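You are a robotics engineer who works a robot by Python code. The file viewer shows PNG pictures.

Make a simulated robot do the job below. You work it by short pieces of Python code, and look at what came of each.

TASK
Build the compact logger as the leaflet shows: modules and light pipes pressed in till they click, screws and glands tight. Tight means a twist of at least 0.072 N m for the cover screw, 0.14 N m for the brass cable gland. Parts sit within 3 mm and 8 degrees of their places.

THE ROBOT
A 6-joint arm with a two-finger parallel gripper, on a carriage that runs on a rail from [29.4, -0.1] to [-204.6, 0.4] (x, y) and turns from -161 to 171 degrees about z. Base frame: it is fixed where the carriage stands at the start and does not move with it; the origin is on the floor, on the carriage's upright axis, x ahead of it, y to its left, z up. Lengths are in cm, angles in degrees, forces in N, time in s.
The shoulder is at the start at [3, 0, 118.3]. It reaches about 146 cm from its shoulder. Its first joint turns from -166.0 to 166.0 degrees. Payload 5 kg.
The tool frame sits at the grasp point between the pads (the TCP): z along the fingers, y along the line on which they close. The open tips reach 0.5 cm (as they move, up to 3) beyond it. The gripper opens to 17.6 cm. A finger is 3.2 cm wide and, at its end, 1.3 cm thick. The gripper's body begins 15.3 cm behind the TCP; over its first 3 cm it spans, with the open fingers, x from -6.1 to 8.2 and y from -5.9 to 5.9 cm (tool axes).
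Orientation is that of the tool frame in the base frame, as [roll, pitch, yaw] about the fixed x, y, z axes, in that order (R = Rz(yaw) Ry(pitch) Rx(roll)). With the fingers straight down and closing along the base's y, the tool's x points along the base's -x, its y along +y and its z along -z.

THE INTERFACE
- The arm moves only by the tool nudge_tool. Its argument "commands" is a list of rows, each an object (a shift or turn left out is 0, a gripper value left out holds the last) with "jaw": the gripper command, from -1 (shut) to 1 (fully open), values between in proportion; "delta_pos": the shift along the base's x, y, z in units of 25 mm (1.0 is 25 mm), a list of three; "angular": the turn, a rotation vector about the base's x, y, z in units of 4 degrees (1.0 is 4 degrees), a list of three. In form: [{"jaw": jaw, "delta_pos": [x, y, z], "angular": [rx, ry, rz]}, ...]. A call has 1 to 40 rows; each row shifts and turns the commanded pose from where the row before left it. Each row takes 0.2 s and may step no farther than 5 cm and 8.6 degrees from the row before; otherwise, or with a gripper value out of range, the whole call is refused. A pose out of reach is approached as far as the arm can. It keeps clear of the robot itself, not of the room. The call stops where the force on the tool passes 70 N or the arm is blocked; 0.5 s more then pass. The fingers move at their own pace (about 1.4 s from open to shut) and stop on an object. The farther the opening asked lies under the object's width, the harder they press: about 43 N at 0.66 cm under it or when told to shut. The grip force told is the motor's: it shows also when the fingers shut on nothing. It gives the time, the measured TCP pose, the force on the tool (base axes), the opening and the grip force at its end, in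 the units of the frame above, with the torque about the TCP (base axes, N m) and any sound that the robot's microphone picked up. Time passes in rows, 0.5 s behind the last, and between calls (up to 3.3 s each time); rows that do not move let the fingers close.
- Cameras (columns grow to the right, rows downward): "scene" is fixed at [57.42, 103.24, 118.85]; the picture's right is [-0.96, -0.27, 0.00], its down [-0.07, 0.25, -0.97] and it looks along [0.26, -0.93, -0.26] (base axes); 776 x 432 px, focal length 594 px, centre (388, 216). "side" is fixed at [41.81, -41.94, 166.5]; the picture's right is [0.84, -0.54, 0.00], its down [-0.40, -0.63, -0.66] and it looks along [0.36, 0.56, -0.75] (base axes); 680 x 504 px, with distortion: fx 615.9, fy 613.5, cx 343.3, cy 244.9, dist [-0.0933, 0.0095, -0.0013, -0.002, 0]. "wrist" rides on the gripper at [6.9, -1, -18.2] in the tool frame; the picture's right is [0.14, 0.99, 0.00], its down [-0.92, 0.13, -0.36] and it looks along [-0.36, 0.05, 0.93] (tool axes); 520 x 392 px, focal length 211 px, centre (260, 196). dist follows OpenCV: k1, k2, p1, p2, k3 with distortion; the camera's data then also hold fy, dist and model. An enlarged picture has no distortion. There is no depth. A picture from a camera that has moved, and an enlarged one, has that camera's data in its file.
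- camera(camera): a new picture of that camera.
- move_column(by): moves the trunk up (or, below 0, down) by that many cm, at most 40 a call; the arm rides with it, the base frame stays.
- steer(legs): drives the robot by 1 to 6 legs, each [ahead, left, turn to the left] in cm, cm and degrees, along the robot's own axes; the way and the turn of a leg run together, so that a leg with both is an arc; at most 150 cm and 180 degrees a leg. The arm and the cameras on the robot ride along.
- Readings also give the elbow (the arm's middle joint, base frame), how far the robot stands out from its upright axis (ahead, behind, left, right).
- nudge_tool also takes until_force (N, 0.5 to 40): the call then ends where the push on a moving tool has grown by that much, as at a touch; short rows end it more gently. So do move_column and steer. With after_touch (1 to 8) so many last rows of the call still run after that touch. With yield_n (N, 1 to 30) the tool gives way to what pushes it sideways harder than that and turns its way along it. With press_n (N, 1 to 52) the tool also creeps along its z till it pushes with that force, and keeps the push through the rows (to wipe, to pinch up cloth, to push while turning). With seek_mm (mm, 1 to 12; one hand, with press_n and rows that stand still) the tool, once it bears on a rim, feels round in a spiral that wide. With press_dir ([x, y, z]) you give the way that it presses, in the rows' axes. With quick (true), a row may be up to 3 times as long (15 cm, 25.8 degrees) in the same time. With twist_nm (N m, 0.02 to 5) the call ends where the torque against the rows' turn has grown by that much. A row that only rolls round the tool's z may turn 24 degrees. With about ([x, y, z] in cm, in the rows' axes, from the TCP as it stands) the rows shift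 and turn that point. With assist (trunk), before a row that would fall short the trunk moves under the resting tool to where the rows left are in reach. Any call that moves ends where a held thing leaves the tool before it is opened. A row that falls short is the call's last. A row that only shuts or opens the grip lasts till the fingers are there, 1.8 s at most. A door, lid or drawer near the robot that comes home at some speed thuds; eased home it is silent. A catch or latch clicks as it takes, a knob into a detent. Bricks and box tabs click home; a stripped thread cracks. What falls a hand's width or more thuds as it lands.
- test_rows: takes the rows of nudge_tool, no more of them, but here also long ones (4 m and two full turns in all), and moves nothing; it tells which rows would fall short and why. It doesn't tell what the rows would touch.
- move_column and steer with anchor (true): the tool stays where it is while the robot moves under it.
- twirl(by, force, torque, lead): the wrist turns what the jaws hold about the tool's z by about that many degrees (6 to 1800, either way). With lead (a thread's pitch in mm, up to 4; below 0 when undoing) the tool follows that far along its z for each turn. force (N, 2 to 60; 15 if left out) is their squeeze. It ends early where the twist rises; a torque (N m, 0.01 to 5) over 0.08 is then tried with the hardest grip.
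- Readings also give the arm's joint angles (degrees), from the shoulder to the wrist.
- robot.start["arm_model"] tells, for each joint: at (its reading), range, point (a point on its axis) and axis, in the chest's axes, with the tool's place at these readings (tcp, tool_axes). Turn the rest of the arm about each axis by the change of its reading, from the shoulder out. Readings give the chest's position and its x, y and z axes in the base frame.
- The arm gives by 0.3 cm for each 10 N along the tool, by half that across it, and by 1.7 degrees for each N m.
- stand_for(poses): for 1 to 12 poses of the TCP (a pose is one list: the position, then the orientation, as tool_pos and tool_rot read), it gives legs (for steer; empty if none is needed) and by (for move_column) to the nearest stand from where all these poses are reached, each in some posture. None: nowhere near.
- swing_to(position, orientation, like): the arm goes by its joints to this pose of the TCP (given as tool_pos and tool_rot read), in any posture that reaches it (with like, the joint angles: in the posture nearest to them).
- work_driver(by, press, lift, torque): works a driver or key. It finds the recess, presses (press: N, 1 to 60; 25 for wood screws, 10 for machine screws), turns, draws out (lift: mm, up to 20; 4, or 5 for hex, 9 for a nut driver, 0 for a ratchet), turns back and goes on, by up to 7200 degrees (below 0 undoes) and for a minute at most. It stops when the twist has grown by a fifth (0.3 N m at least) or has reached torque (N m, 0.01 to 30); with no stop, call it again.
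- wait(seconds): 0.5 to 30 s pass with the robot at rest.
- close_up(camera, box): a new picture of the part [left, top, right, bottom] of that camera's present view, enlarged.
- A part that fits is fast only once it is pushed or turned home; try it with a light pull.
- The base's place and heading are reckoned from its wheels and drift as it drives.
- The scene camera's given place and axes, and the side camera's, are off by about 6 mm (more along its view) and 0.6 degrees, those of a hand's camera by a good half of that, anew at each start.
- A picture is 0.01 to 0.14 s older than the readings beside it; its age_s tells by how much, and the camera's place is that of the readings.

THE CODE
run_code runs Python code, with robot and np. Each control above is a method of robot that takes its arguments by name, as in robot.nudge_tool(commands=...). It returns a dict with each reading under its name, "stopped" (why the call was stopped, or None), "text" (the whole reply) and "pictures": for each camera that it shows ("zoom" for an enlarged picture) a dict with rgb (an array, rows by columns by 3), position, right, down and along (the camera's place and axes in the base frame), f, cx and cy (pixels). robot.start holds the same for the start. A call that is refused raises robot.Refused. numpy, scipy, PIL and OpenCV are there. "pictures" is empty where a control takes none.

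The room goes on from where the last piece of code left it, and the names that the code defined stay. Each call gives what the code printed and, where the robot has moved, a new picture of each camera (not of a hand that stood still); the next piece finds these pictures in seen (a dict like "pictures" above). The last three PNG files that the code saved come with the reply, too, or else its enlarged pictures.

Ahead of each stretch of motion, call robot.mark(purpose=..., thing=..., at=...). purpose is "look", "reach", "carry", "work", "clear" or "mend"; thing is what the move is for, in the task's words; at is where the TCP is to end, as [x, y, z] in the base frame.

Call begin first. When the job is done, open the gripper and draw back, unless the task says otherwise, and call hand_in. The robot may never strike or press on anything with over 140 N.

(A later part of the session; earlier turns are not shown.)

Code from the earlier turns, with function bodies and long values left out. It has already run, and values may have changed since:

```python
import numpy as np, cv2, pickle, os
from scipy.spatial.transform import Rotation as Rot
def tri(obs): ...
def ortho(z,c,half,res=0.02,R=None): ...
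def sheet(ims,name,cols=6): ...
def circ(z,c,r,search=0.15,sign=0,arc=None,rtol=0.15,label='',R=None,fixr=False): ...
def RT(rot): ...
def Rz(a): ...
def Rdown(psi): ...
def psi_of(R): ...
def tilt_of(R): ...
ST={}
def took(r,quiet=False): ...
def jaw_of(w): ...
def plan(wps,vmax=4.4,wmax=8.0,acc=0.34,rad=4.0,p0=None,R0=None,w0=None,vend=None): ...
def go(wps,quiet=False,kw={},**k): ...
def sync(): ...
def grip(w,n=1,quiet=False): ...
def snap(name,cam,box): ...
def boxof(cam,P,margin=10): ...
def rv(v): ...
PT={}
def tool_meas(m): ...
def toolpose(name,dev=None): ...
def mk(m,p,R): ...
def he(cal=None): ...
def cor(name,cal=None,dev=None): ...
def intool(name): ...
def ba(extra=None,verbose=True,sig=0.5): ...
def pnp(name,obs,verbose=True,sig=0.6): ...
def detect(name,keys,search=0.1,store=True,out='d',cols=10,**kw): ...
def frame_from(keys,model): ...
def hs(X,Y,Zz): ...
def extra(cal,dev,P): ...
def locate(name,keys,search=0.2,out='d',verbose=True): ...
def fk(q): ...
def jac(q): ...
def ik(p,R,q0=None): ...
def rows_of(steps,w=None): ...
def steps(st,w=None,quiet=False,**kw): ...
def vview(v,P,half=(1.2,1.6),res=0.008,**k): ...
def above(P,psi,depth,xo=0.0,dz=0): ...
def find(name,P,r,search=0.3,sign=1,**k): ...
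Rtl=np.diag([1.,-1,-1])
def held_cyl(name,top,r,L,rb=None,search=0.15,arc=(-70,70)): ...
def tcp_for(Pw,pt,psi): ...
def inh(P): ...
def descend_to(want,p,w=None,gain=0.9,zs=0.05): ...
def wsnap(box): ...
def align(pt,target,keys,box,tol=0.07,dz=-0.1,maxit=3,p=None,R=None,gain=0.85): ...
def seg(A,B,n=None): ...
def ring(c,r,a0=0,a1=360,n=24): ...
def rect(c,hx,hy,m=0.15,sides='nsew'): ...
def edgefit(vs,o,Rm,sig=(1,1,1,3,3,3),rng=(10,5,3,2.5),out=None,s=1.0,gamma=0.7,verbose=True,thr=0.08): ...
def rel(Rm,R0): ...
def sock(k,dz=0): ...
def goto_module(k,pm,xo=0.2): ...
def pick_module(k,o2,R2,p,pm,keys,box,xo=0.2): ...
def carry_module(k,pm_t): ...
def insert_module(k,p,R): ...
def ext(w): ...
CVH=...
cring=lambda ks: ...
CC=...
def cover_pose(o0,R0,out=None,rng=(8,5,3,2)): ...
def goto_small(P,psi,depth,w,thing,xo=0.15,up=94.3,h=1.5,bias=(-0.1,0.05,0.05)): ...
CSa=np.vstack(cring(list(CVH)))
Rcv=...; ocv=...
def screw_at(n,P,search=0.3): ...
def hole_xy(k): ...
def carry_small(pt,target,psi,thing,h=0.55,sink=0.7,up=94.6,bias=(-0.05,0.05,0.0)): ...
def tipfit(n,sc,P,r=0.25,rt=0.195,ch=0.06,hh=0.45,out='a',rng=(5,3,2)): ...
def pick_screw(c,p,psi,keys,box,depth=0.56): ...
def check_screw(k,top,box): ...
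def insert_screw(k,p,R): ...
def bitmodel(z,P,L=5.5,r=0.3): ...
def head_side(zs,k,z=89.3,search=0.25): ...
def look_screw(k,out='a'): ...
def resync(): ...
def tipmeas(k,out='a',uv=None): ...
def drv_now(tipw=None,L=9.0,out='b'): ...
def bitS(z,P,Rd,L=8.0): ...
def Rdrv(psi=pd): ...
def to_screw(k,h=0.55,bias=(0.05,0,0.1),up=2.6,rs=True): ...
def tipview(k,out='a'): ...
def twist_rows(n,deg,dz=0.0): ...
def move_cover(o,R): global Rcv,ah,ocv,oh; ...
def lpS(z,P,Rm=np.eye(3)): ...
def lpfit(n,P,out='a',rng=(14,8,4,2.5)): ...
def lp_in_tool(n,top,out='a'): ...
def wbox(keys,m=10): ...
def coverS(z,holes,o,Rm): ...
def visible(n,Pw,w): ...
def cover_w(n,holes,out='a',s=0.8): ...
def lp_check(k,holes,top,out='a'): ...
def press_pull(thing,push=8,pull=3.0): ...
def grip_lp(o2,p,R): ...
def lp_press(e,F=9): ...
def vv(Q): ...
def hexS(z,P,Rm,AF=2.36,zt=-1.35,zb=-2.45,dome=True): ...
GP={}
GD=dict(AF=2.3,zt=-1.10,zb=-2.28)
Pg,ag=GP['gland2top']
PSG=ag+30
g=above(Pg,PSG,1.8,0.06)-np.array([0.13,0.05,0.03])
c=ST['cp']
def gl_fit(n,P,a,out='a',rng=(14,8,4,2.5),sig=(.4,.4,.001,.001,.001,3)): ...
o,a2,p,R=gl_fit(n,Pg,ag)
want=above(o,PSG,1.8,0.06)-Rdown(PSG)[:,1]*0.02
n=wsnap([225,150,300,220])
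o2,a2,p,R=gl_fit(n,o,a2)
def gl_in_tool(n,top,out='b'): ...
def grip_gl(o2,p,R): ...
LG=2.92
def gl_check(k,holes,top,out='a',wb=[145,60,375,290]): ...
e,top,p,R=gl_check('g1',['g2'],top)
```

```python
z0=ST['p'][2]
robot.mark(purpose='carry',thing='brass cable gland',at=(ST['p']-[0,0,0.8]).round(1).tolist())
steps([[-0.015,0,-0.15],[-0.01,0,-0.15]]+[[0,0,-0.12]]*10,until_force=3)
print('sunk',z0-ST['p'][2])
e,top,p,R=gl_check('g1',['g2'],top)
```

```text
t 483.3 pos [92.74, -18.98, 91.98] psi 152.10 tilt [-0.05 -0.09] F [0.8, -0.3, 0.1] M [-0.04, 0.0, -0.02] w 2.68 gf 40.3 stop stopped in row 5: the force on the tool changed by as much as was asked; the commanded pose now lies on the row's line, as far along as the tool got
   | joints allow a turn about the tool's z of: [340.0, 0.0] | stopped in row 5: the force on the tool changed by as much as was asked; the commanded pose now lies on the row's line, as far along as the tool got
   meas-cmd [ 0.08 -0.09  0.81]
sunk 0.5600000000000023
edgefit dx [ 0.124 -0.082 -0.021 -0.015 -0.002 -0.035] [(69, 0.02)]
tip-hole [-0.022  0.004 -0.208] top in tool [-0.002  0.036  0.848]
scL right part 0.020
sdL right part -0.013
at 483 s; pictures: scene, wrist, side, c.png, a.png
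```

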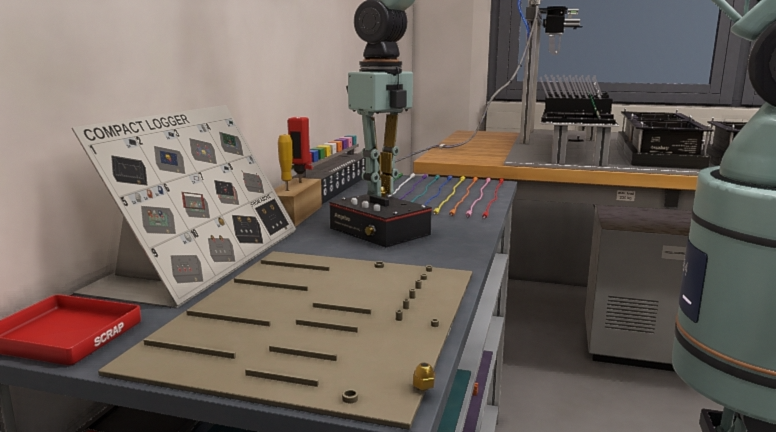

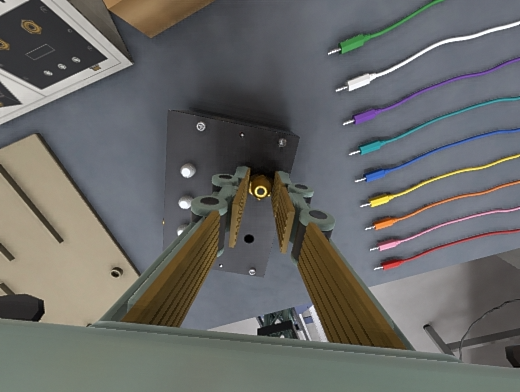

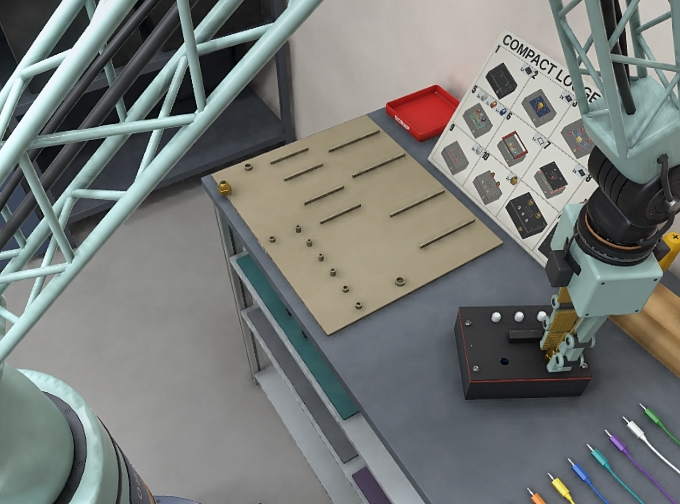

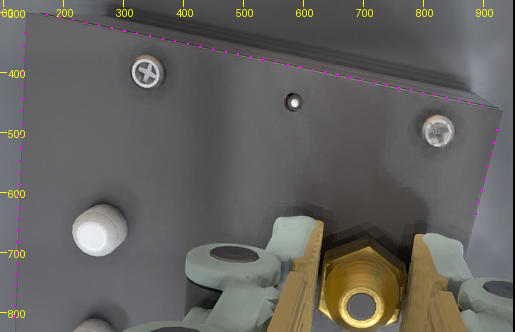

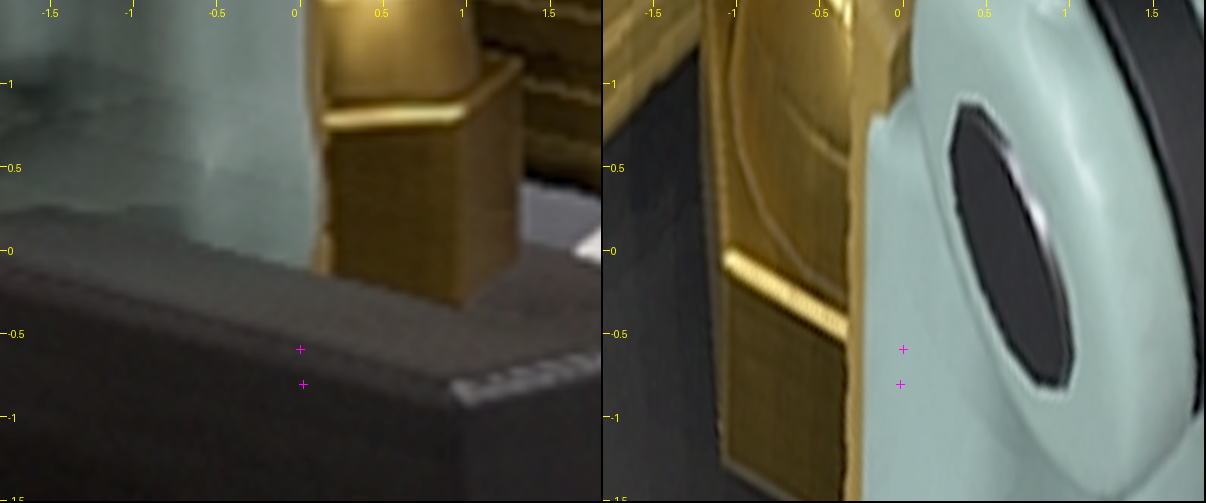

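```python
def roll_rows(deg,step,w):
    n=int(np.ceil(abs(deg)/step)); wts=np.ones(n+1); wts[0]=wts[-1]=0.5; wts*=deg/wts.sum()
    return [{'jaw':jaw_of(w),'angular':[0,0,a/4]} for a in wts]
def after_roll(r,want):
    a=psi_of(ST['R']); tgt=ST['cpsi']+want
    j7=r['joint angles'][6]; az=-r['joint angles'][0]
    a=a+360*np.round(((az-j7)-a)/360)
    if not r['stopped']: a=tgt
    ST.update(cp=ST['p'].copy(),cpsi=a,cR=Rdown(a))
def stroke(deg,step=20,twist=0.12,press=4):
    z0=ST['p'][2]; a0=ST['cpsi']
    robot.mark(purpose='work',thing='brass cable gland',at=ST['p'].round(1).tolist())
    r=took(robot.nudge_tool(commands=roll_rows(-deg,step,ST['cw']),press_n=press,twist_nm=twist))
    after_roll(r,-deg); print('turned %.0f, sank %.2f'%(a0-ST['cpsi'],z0-ST['p'][2]),'j',r['joint angles'])
    return r
r=stroke(332)
def gl_view(k,out='a'):
    P=PT['C'+k]
    snap('scL','scene',boxof('scene',[P+[0,0,3],P-[0,0,1]],10)); snap('sdL','side',boxof('side',[P+[0,0,3],P-[0,0,1]],14))
    sheet([vview(v,P+[0,0,1.0],half=(3.6,2.4),res=0.01,pts=[P]) for v in ('scL','sdL')],out,2)
gl_view('g1')
```

```text
t 489.3 pos [92.86, -18.97, 91.86] psi 179.90 tilt [-0.1  0.1] F [-0.4, -0.2, 2.8] M [0.01, -0.03, 0.05] w 2.68 gf 40.1 stop None
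   | joints allow a turn about the tool's z of: [0.0, -330.0]
turned 332, sank 0.12 j [15.1, 41.2, 0.0, 110.1, 0.3, 28.7, 164.8]
at 489 s; pictures: scene, wrist, side, a.png
```

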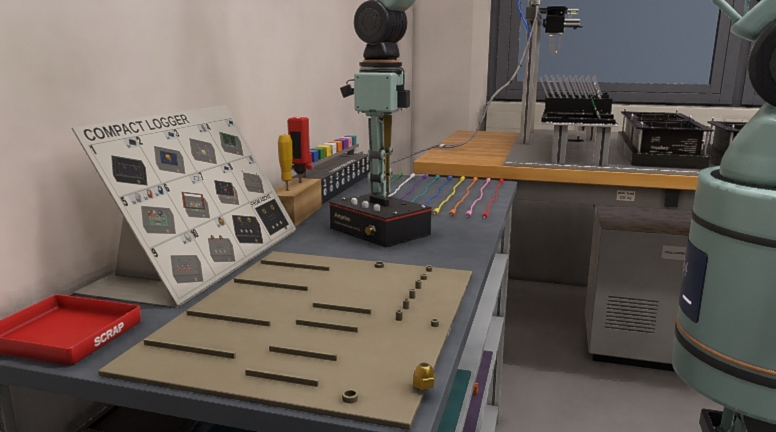

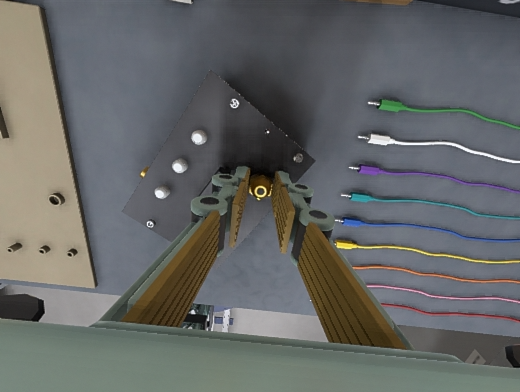

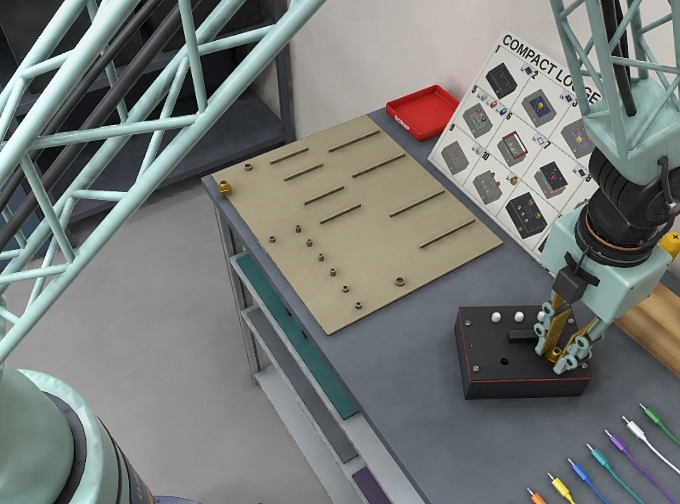

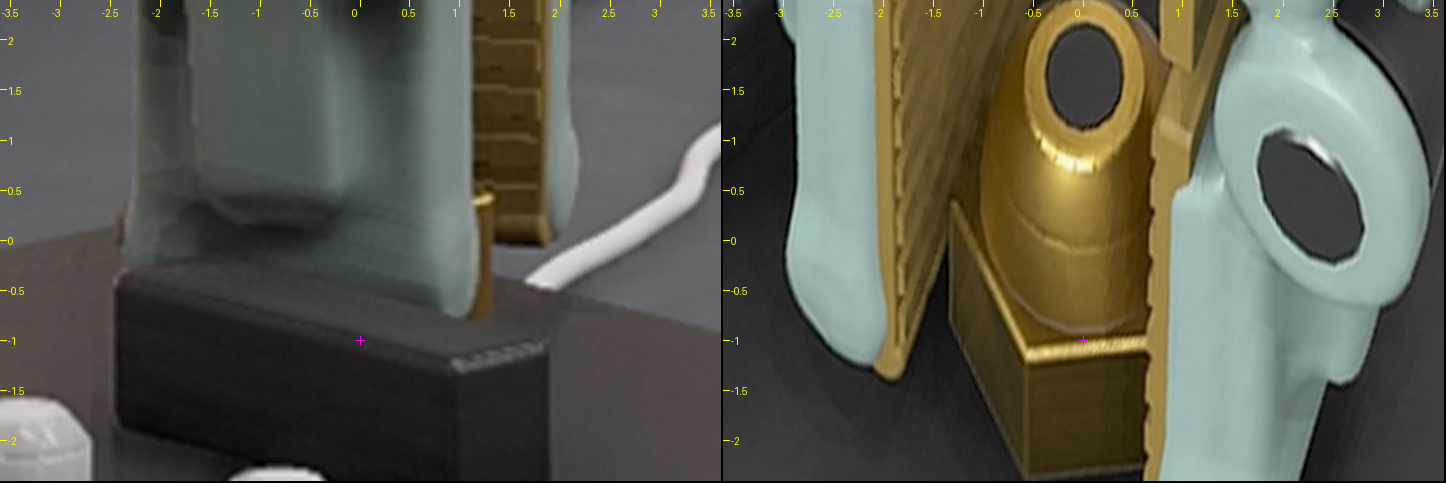

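```python
def gl_height(k,zguess,out='a',yaw=None):
    snap('sdE','side',[445,280,610,400]); snap('scE','scene',[320,175,440,246])
    o_,R_=edgefit([(cor('sdE'),CSa),(cor('scE'),CC)],ocv,Rcv,sig=(.3,.3,.03,.1,.1,2),out=None,rng=(8,5,3,2.5),verbose=False)
    print('cover moved',(o_-ocv).round(3),rel(R_,Rcv).round(2))
    P=o_+R_@[CVH[k][0],CVH[k][1],zguess]; z=cor('sdE')
    o,_=edgefit([(z,ring((0,0,0),0.395,n=32))],P,np.eye(3),sig=(.02,.02,.3,.001,.001,.001),rng=(8,4,2.5),out=out,s=5,verbose=False)
    print('gland top above cover %.3f (seated 2.28)'%(o[2]-o_[2]),(o-P).round(3)); return o_,R_
o_,R_=gl_height('g1',2.68)
```

```text
cover moved [0.005 0.031 0.01 ] [0.05 0.04 0.26]
gland top above cover 2.585 (seated 2.28) [ 0.01  -0.025 -0.096]
at 489 s; pictures: a.png
```

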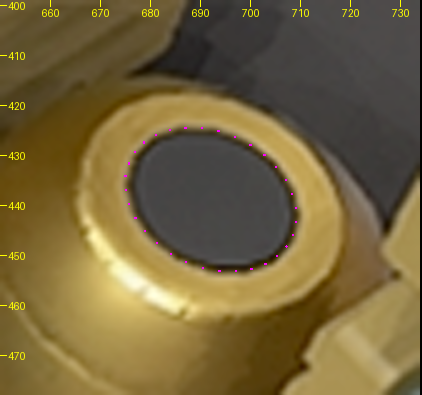

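```python
def regrip(back=300,lift=1.15,down=1.05,w=3.1):
    robot.mark(purpose='work',thing='brass cable gland',at=ST['p'].round(1).tolist())
    grip(w,quiet=True); p0=ST['p'].copy()
    J=jaw_of(w); up=[{'jaw':J,'delta_pos':[0,0,lift*f/2.5]} for f in (0.55,0.45)]+[{'jaw':J}]
    rows=up+roll_rows(back,23.5,w)
    r=took(robot.nudge_tool(commands=rows),True); after_roll(r,back)
    n=wsnap([225,150,300,220]); q=gl_in_tool(n,[0.03,0.03,0.85+ST['p'][2]-p0[2]],None); print('above: gland in tool',q.round(3),'rose',(ST['p']-p0).round(2),r['stopped'])
    d=ST['R']@[q[0]-0.05,q[1]-0.035,0]; d[2]=0
    if np.linalg.norm(d)<0.08: d*=0
    assert np.linalg.norm(d)<0.35
    r=steps([d*0.6+[0,0,-down*0.3],[0,0,-down*0.4],[0,0,-down*0.3]],until_force=4,quiet=True)
    n=wsnap([225,150,300,220]); q=gl_in_tool(n,[0.03,0.03,0.85+ST['p'][2]-p0[2]],'b'); print('down: gland in tool',q.round(3),(ST['p']-p0).round(2),r['stopped'])
    assert not r['stopped']
    grip(1.55)
regrip()
r=stroke(300)
o_,R_=gl_height('g1',2.45)
```

```text
above: gland in tool [0.062 0.145 1.92 ] rose [-0.01  0.15  1.07] None
down: gland in tool [ 0.115 -0.004  0.8  ] [-0.18  0.07 -0.05] None
t 496.2 pos [92.79, -18.94, 91.65] psi 120.10 tilt [-0.17 -0.1 ] F [1.6, 1.5, -0.2] M [0.04, -0.06, 0.03] w 2.69 gf 42.6 stop None
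   | mean force: [1.0, 0.33, 0.0] | joints allow a turn about the tool's z of: [300.0, -30.0]
t 501.6 pos [92.82, -18.99, 91.56] psi -179.90 tilt [ 0.2 -0.2] F [2.5, -2.2, 2.3] M [-0.03, -0.21, 0.05] w 2.69 gf 42.1 stop None
   | joints allow a turn about the tool's z of: [0.0, -330.0]
turned 300, sank 0.09 j [14.9, 41.2, 0.0, 110.5, -0.2, 28.0, 165.1]
cover moved [0.003 0.011 0.004] [0.02 0.01 0.1 ]
gland top above cover 2.488 (seated 2.28) [ 0.005 -0.011  0.037]
at 502 s; pictures: scene, wrist, side, b.png, a.png
```

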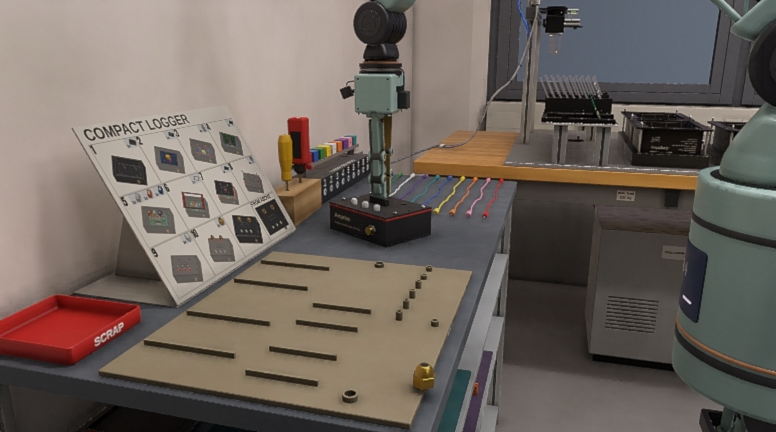

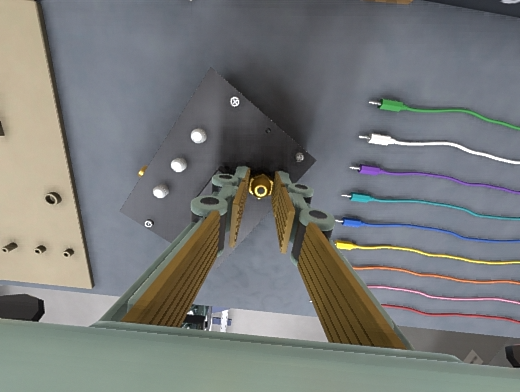

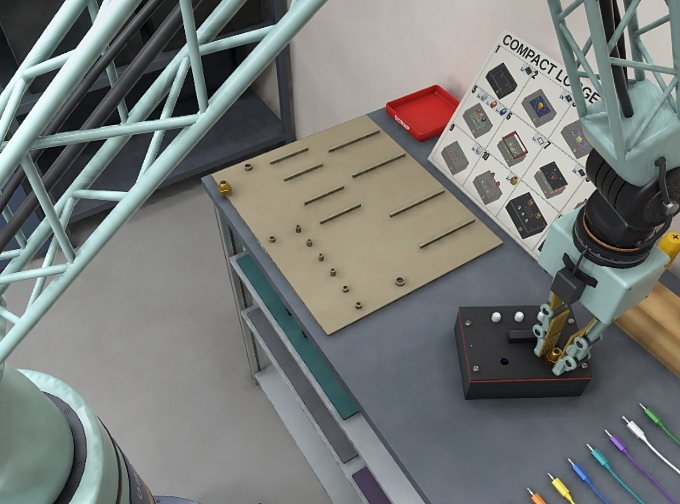

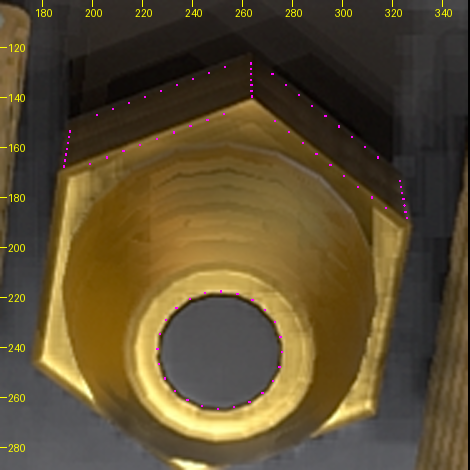

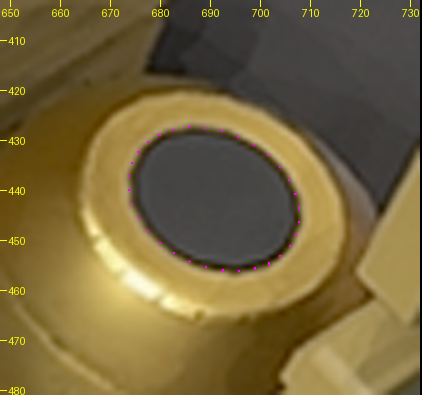

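```python
regrip(lift=1.25,down=1.15)
r=stroke(300)
o_,R_=gl_height('g1',2.38)
```

```text
above: gland in tool [ 0.112 -0.029  1.82 ] rose [-0.01  0.01  0.97] None
down: gland in tool [ 0.108 -0.032  0.72 ] [ 0.04 -0.17 -0.13] None
t 508.8 pos [92.87, -19.03, 91.54] psi 120.20 tilt [ 0.05 -0.09] F [0.1, 0.6, 0.0] M [0.01, -0.02, 0.0] w 2.66 gf 42.2 stop None
   | mean force: [0.73, 0.45, -0.16] | joints allow a turn about the tool's z of: [300.0, -30.0]
t 514.4 pos [92.79, -18.91, 91.47] psi 179.80 tilt [ 0.2 -0.1] F [1.7, -0.3, 2.8] M [0.0, 0.0, 0.06] w 2.66 gf 42.7 stop None
   | joints allow a turn about the tool's z of: [0.0, -330.0]
turned 300, sank 0.07 j [15.0, 41.4, 0.0, 110.5, -0.1, 28.0, 165.2]
cover moved [0.004 0.008 0.004] [0.02 0.01 0.07]
gland top above cover 2.366 (seated 2.28) [ 0.004 -0.009 -0.015]
at 514 s; pictures: scene, wrist, side, b.png, a.png
```

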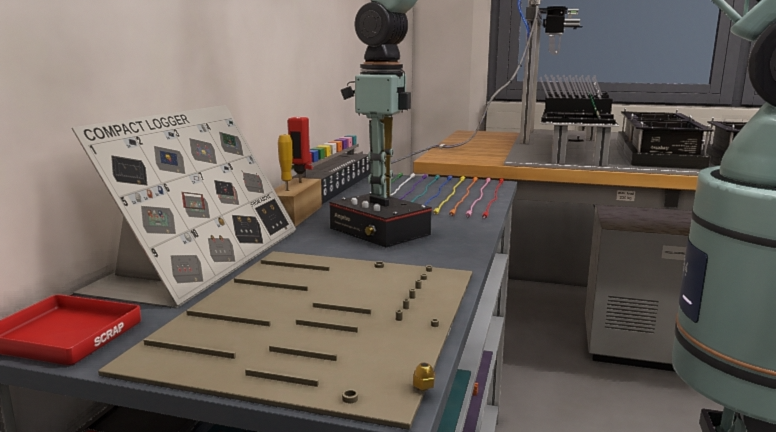

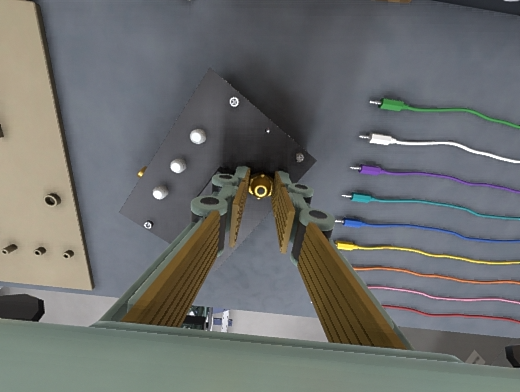

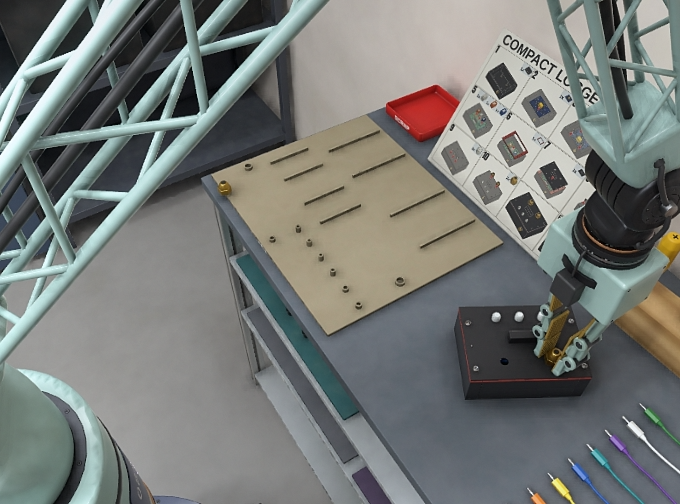

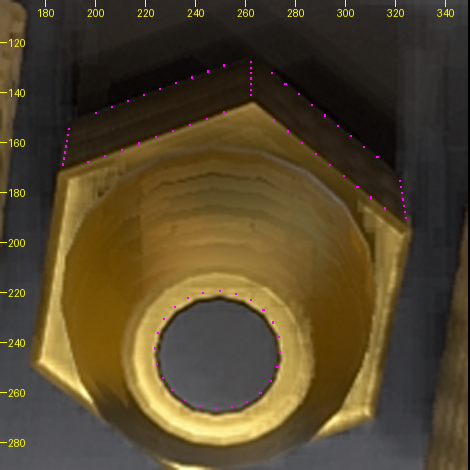

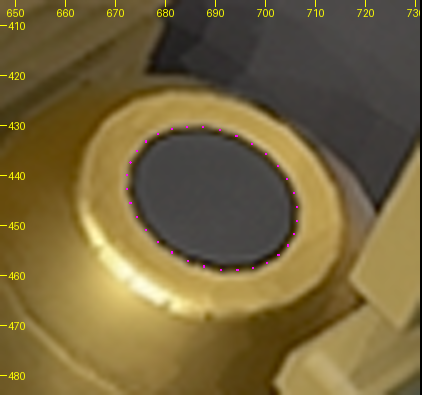

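```python
regrip(lift=1.6,down=1.3)
r=stroke(300,step=10,twist=0.18)
o_,R_=gl_height('g1',2.3)
```

```text
above: gland in tool [ 0.018 -0.025  2.39 ] rose [-0.03 -0.04  1.54] None
down: gland in tool [ 0.042 -0.039  1.   ] [ 0.16 -0.02  0.15] None
t 521.3 pos [92.79, -18.92, 91.6] psi 120.00 tilt [-0.05  0.09] F [2.7, 0.4, 0.1] M [0.02, 0.01, -0.03] w 2.71 gf 42.9 stop None
   | mean force: [1.16, 0.41, 0.01] | joints allow a turn about the tool's z of: [300.0, -30.0]
t 525.0 pos [92.91, -18.91, 91.51] psi -17.90 tilt [ 0.29 -0.09] F [1.3, 2.0, -0.7] M [-0.02, -0.02, -0.17] w 2.71 gf 42.7 stop stopped in row 16: the torque grew by the amount asked; the commanded pose is now the measured one
   | joints allow a turn about the tool's z of: [170.0, -170.0] | stopped in row 16: the torque grew by the amount asked; the commanded pose is now the measured one
turned 138, sank 0.09 j [15.1, 41.3, 0.0, 110.4, 0.3, 28.0, 2.5]
cover moved [-0.005  0.009  0.003] [0.   0.01 0.06]
gland top above cover 2.317 (seated 2.28) [ 0.004 -0.009  0.018]
at 525 s; pictures: scene, wrist, side, b.png, a.png
```

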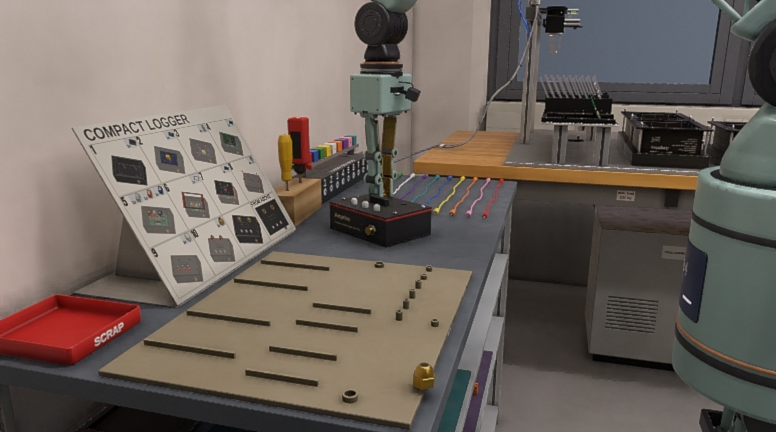

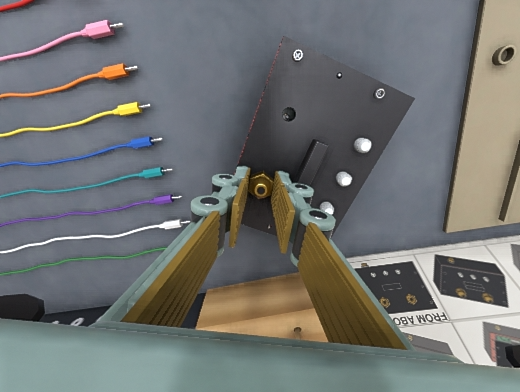

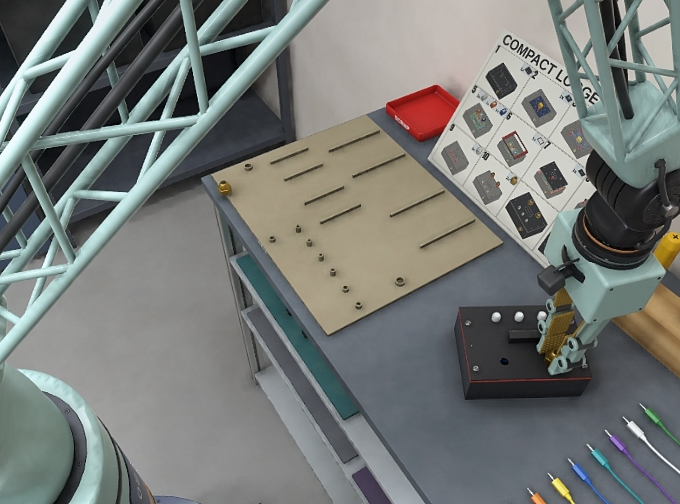

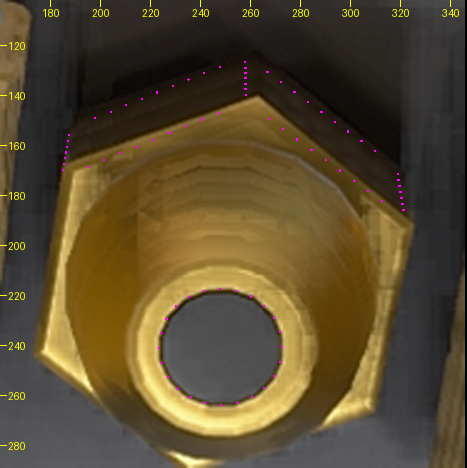

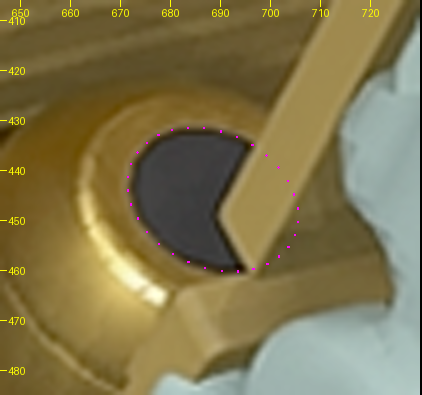

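```python
def snug(target=0.21,inc=3.0,maxn=8):
    robot.mark(purpose='work',thing='brass cable gland',at=ST['p'].round(1).tolist())
    J=jaw_of(ST['cw'])
    for i in range(maxn):
        r=took(robot.nudge_tool(commands=[{'jaw':J,'angular':[0,0,-inc/3/4]}]*3),True); after_roll(r,-inc)
        m=r['moment'][2]; print('psi %.1f'%psi_of(ST['R']),'M',r['moment'],'F',r['ft_force'],[l for l in r['text'].split('\n') if 'heard' in l])
        if m>=target or 'heard' in r['text']: break
    return m
m=snug()
o_,R_=gl_height('g1',2.3)
```

```text
psi -20.1 M [0.04, 0.03, 0.22] F [-0.3, -0.2, 0.3] []
cover moved [-0.001  0.007  0.003] [0.02 0.01 0.08]
gland top above cover 2.314 (seated 2.28) [ 0.003 -0.007  0.014]
at 526 s; pictures: scene, wrist, side, a.png
```

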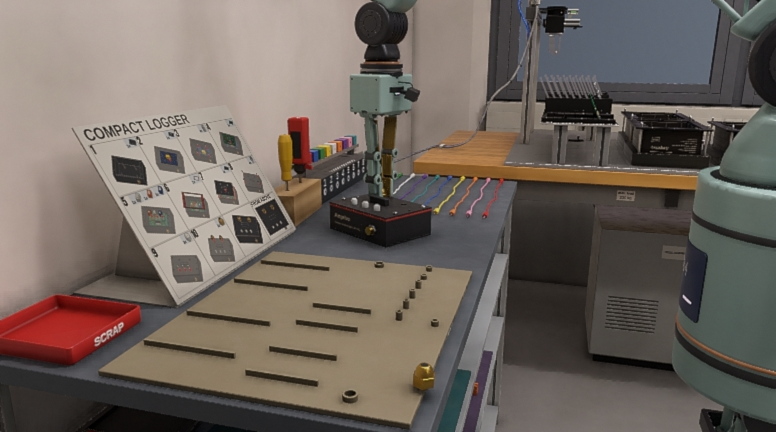

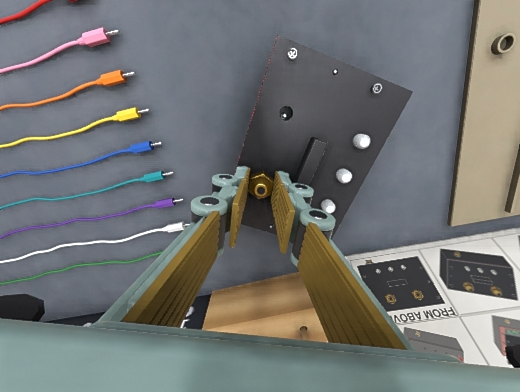

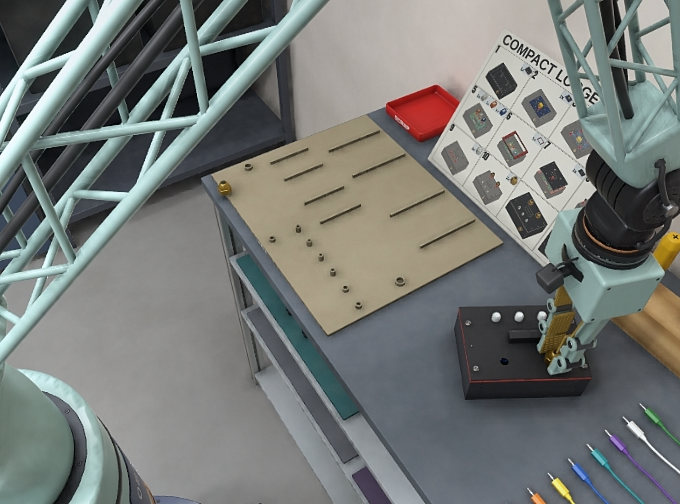

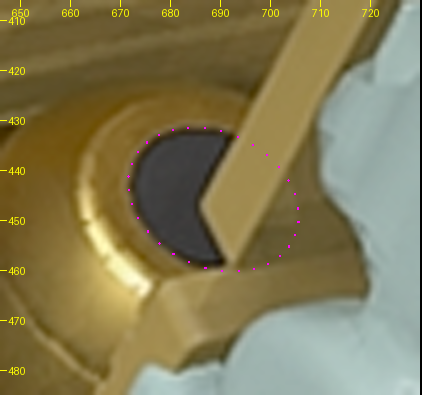

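```python
r=took(robot.wait(seconds=0.5)); m2=r['moment'][2]
if (m+m2)/2<0.215: m=snug(0.23)
```

```text
t 526.8 pos [92.91, -18.9, 91.51] psi -20.10 tilt [ 0.28 -0.1 ] F [-0.7, -0.7, -0.2] M [-0.01, -0.01, 0.23] w 2.71 gf 42.5 stop None
   | mean force: [-0.41, -0.13, -0.18]
at 527 s; pictures: scene, wrist, side
```

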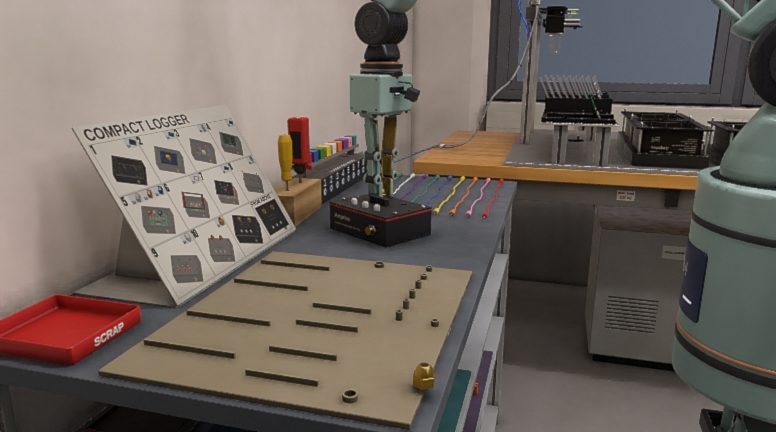

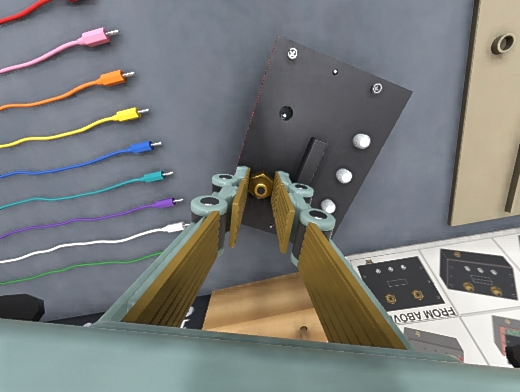

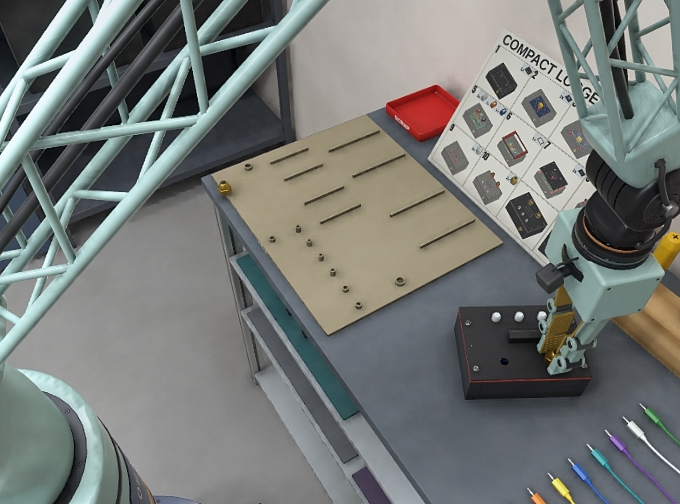

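```python
robot.mark(purpose='clear',thing='brass cable gland',at=(ST['p']+[0,0,4]).round(1).tolist())
grip(3.15)
sync(); ST['cR']=Rot.from_matrix([ST['R'],ST['R'],Rdown(ST['cpsi'])]).mean().as_matrix(); print(ST['cpsi'])
Pg,ag=GP['gland1top']; PSG=ag+30
g=above(Pg,PSG,1.72,0.06)-np.array([0.0,0.0,0.0])
robot.mark(purpose='reach',thing='brass cable gland',at=g.round(1).tolist())
c=ST['cp']
go([(np.r_[c[:2],96.8],None,None),(np.r_[g[:2],94.0],PSG,3.6),(g+[0,0,2.4],None,3.6)],rad=[1.8,2.5],vend=0.5)
n=wsnap([225,150,300,215]); o,a2,p,R=gl_fit(n,Pg,ag,rng=(20,14,8,4,2.5))
gl_view('g1','b')
```

```text
t 528.3 pos [92.87, -19.0, 91.64] psi -20.60 tilt [0.26 0.12] F [0.1, -0.6, -0.4] M [0.02, -0.05, 0.04] w 3.12 gf 0.3 stop None
   | mean force: [0.07, -0.09, -0.54] | joints allow a turn about the tool's z of: [160.0, -170.0]
-20.599650933440717
t 533.1 pos [69.14, 45.15, 89.16] psi 35.40 tilt [ 0.14 -0.02] F [0.8, 0.1, 0.0] M [-0.01, -0.02, 0.0] w 3.63 gf 0.1 stop None
   | joints allow a turn about the tool's z of: [160.0, -180.0]
   rows 21 meas-cmd [ 0.11  0.07 -0.08]
gland [69.028 44.98  85.9  ] yaw 5.2 in tool [ 0.207 -0.138  3.29 ] yaw vs pads -0.3
at 533 s; pictures: scene, wrist, side, a.png, b.png
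```

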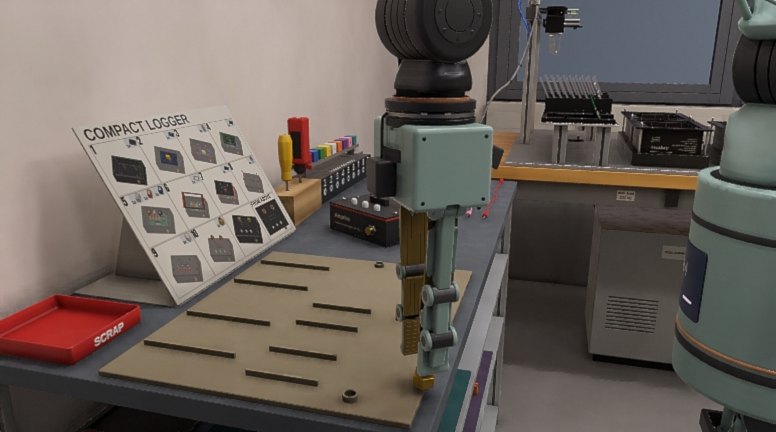

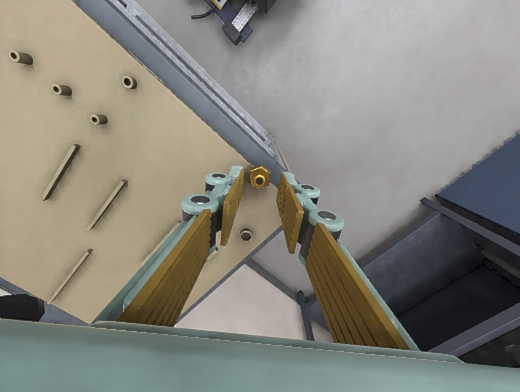

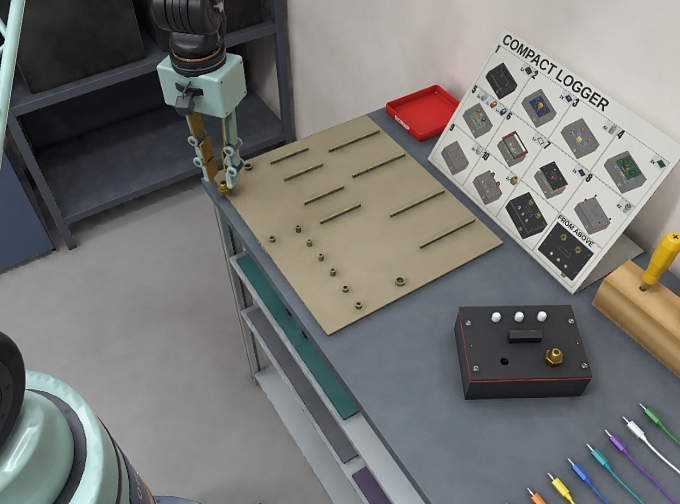

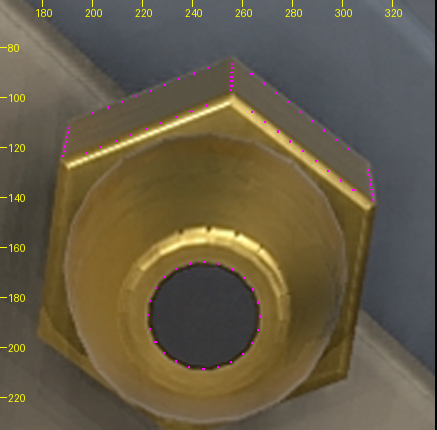

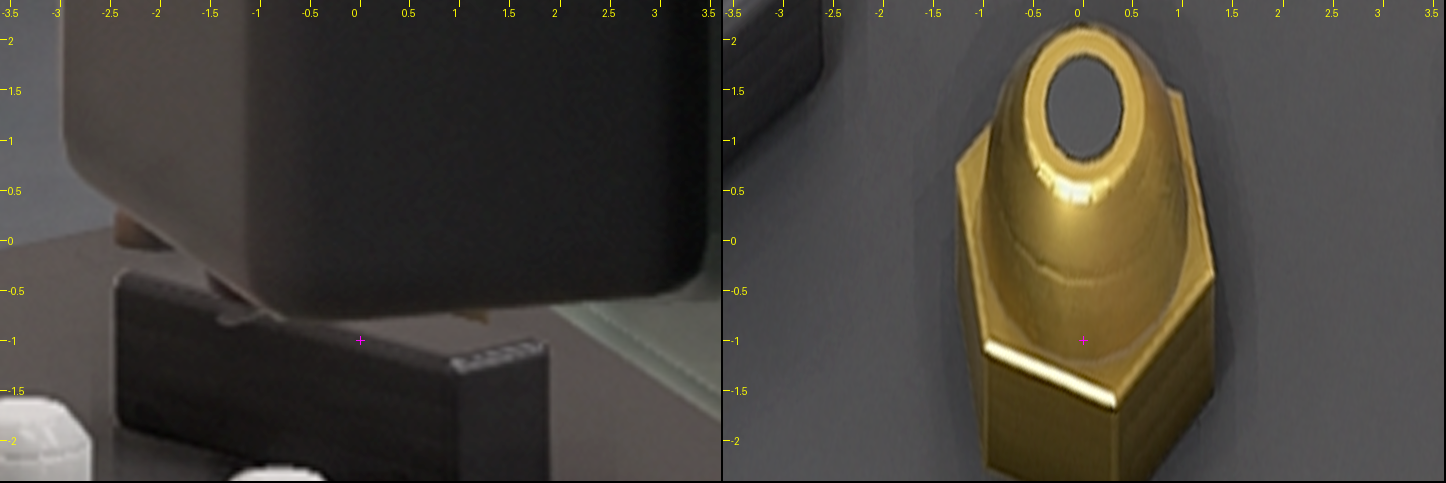

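```python
want=above(o,PSG,1.72,0.06)-Rdown(PSG)[:,1]*0.03
print(want-p)
descend_to(want,p,gain=0.7,zs=0.02,w=3.3)
n=wsnap([225,150,300,220]); o2,a2,p,R=gl_fit(n,o,a2)
```

```text
[-0.0108071  -0.22298982 -2.35053434]
t 534.6 pos [68.92, 45.09, 86.87] psi 35.40 tilt [ 0.06 -0.08] F [0.2, -0.7, 0.1] M [-0.02, -0.01, 0.02] w 3.31 gf 0.1 stop None
   | joints allow a turn about the tool's z of: [160.0, -180.0]
   rows 6 meas-cmd [-0.1   0.16 -0.04]
gland [69.04  45.044 85.9  ] yaw 5.2 in tool [-0.07  -0.085  0.91 ] yaw vs pads -0.2
at 535 s; pictures: scene, wrist, side, a.png
```

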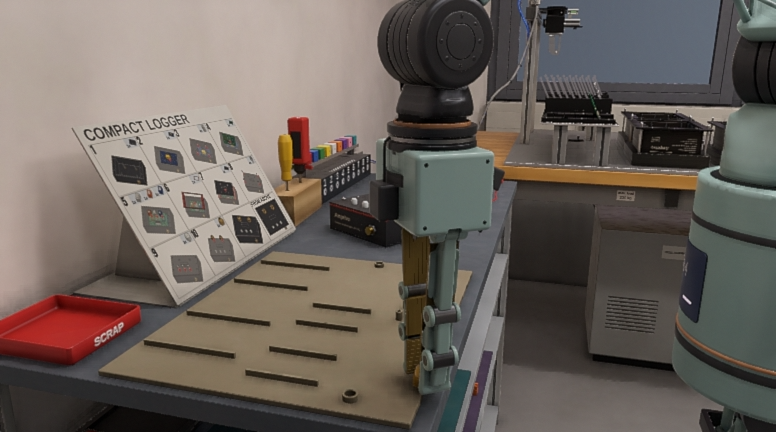

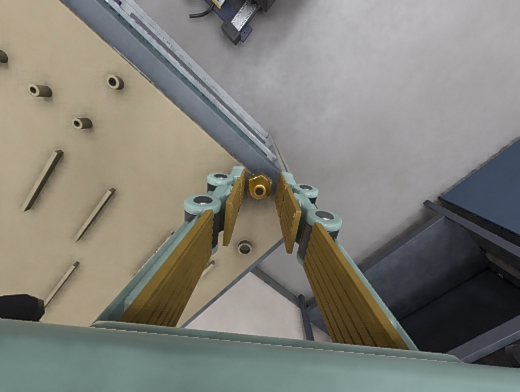

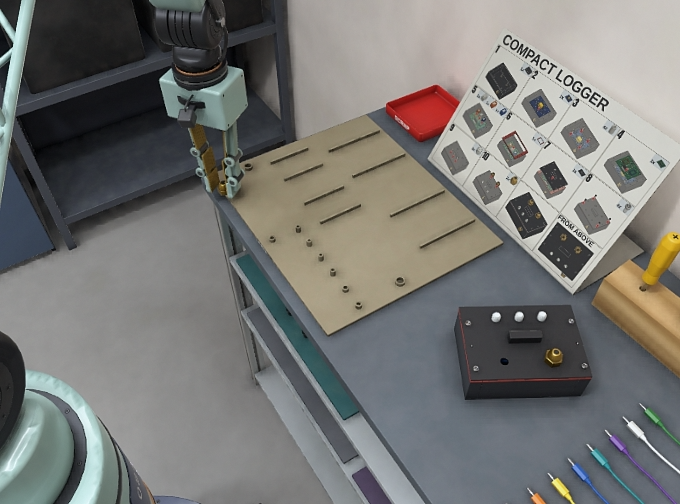

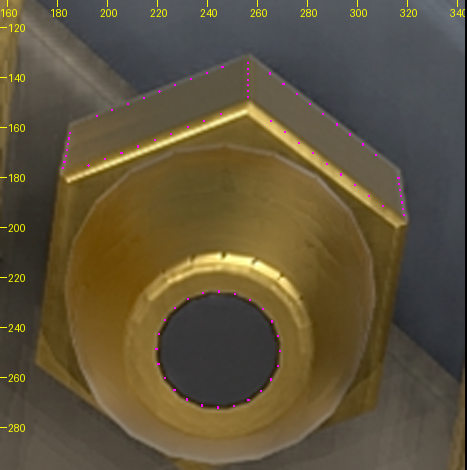

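```python
def grip_gl(o2,p,R):
    q=(o2-p)@R; dy=q[1]-0.035; dx=q[0]-0.06
    if abs(dy)>0.07 or abs(dx)>0.07:
        steps([(R[:,1]*dy+R[:,0]*dx)*0.7,[0,0,0]],w=2.98,quiet=True)
    grip(1.55)
    n=wsnap([225,150,300,220]); top=gl_in_tool(n,[0.03,0.035,q[2]]); print('top in tool',top)
    return top
move_cover(o_,R_)
top=grip_gl(o2,p,R)
carry_small(top+[0,0,LG],PT['Cg2'],150,'brass cable gland',h=0.45,sink=0.2,up=95.3,bias=(0.15,-0.02,0.0))
e,top,p,R=gl_check('g2',['g2'],top,wb=[130,30,375,290])
```

```text
t 535.7 pos [69.19, 44.96, 86.64] psi 35.40 tilt [ 0.06 -0.08] F [-1.1, 0.5, -0.2] M [-0.04, 0.02, 0.02] w 2.68 gf 42.2 stop None
   | mean force: [-0.06, 0.01, 0.19] | joints allow a turn about the tool's z of: [160.0, -180.0]
top in tool [0.01810469 0.0251171  0.90961999]
t 540.4 pos [86.48, -15.18, 92.52] psi 149.70 tilt [-0.09  0.05] F [0.8, 0.1, -0.1] M [-0.01, -0.01, -0.02] w 2.68 gf 42.2 stop None
   | joints allow a turn about the tool's z of: [330.0, -10.0]
   rows 21 meas-cmd [-0.03 -0.09 -0.21]
edgefit dx [ 0.107 -0.038 -0.039 -0.044 -0.014 -0.124] [(91, 0.22)]
tip-hole [-0.147  0.04   0.291] top in tool [0.048 0.031 0.91 ]
scL right part 0.133
sdL right part -0.109
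at 540 s; pictures: scene, wrist, side, b.png, c.png, a.png
```

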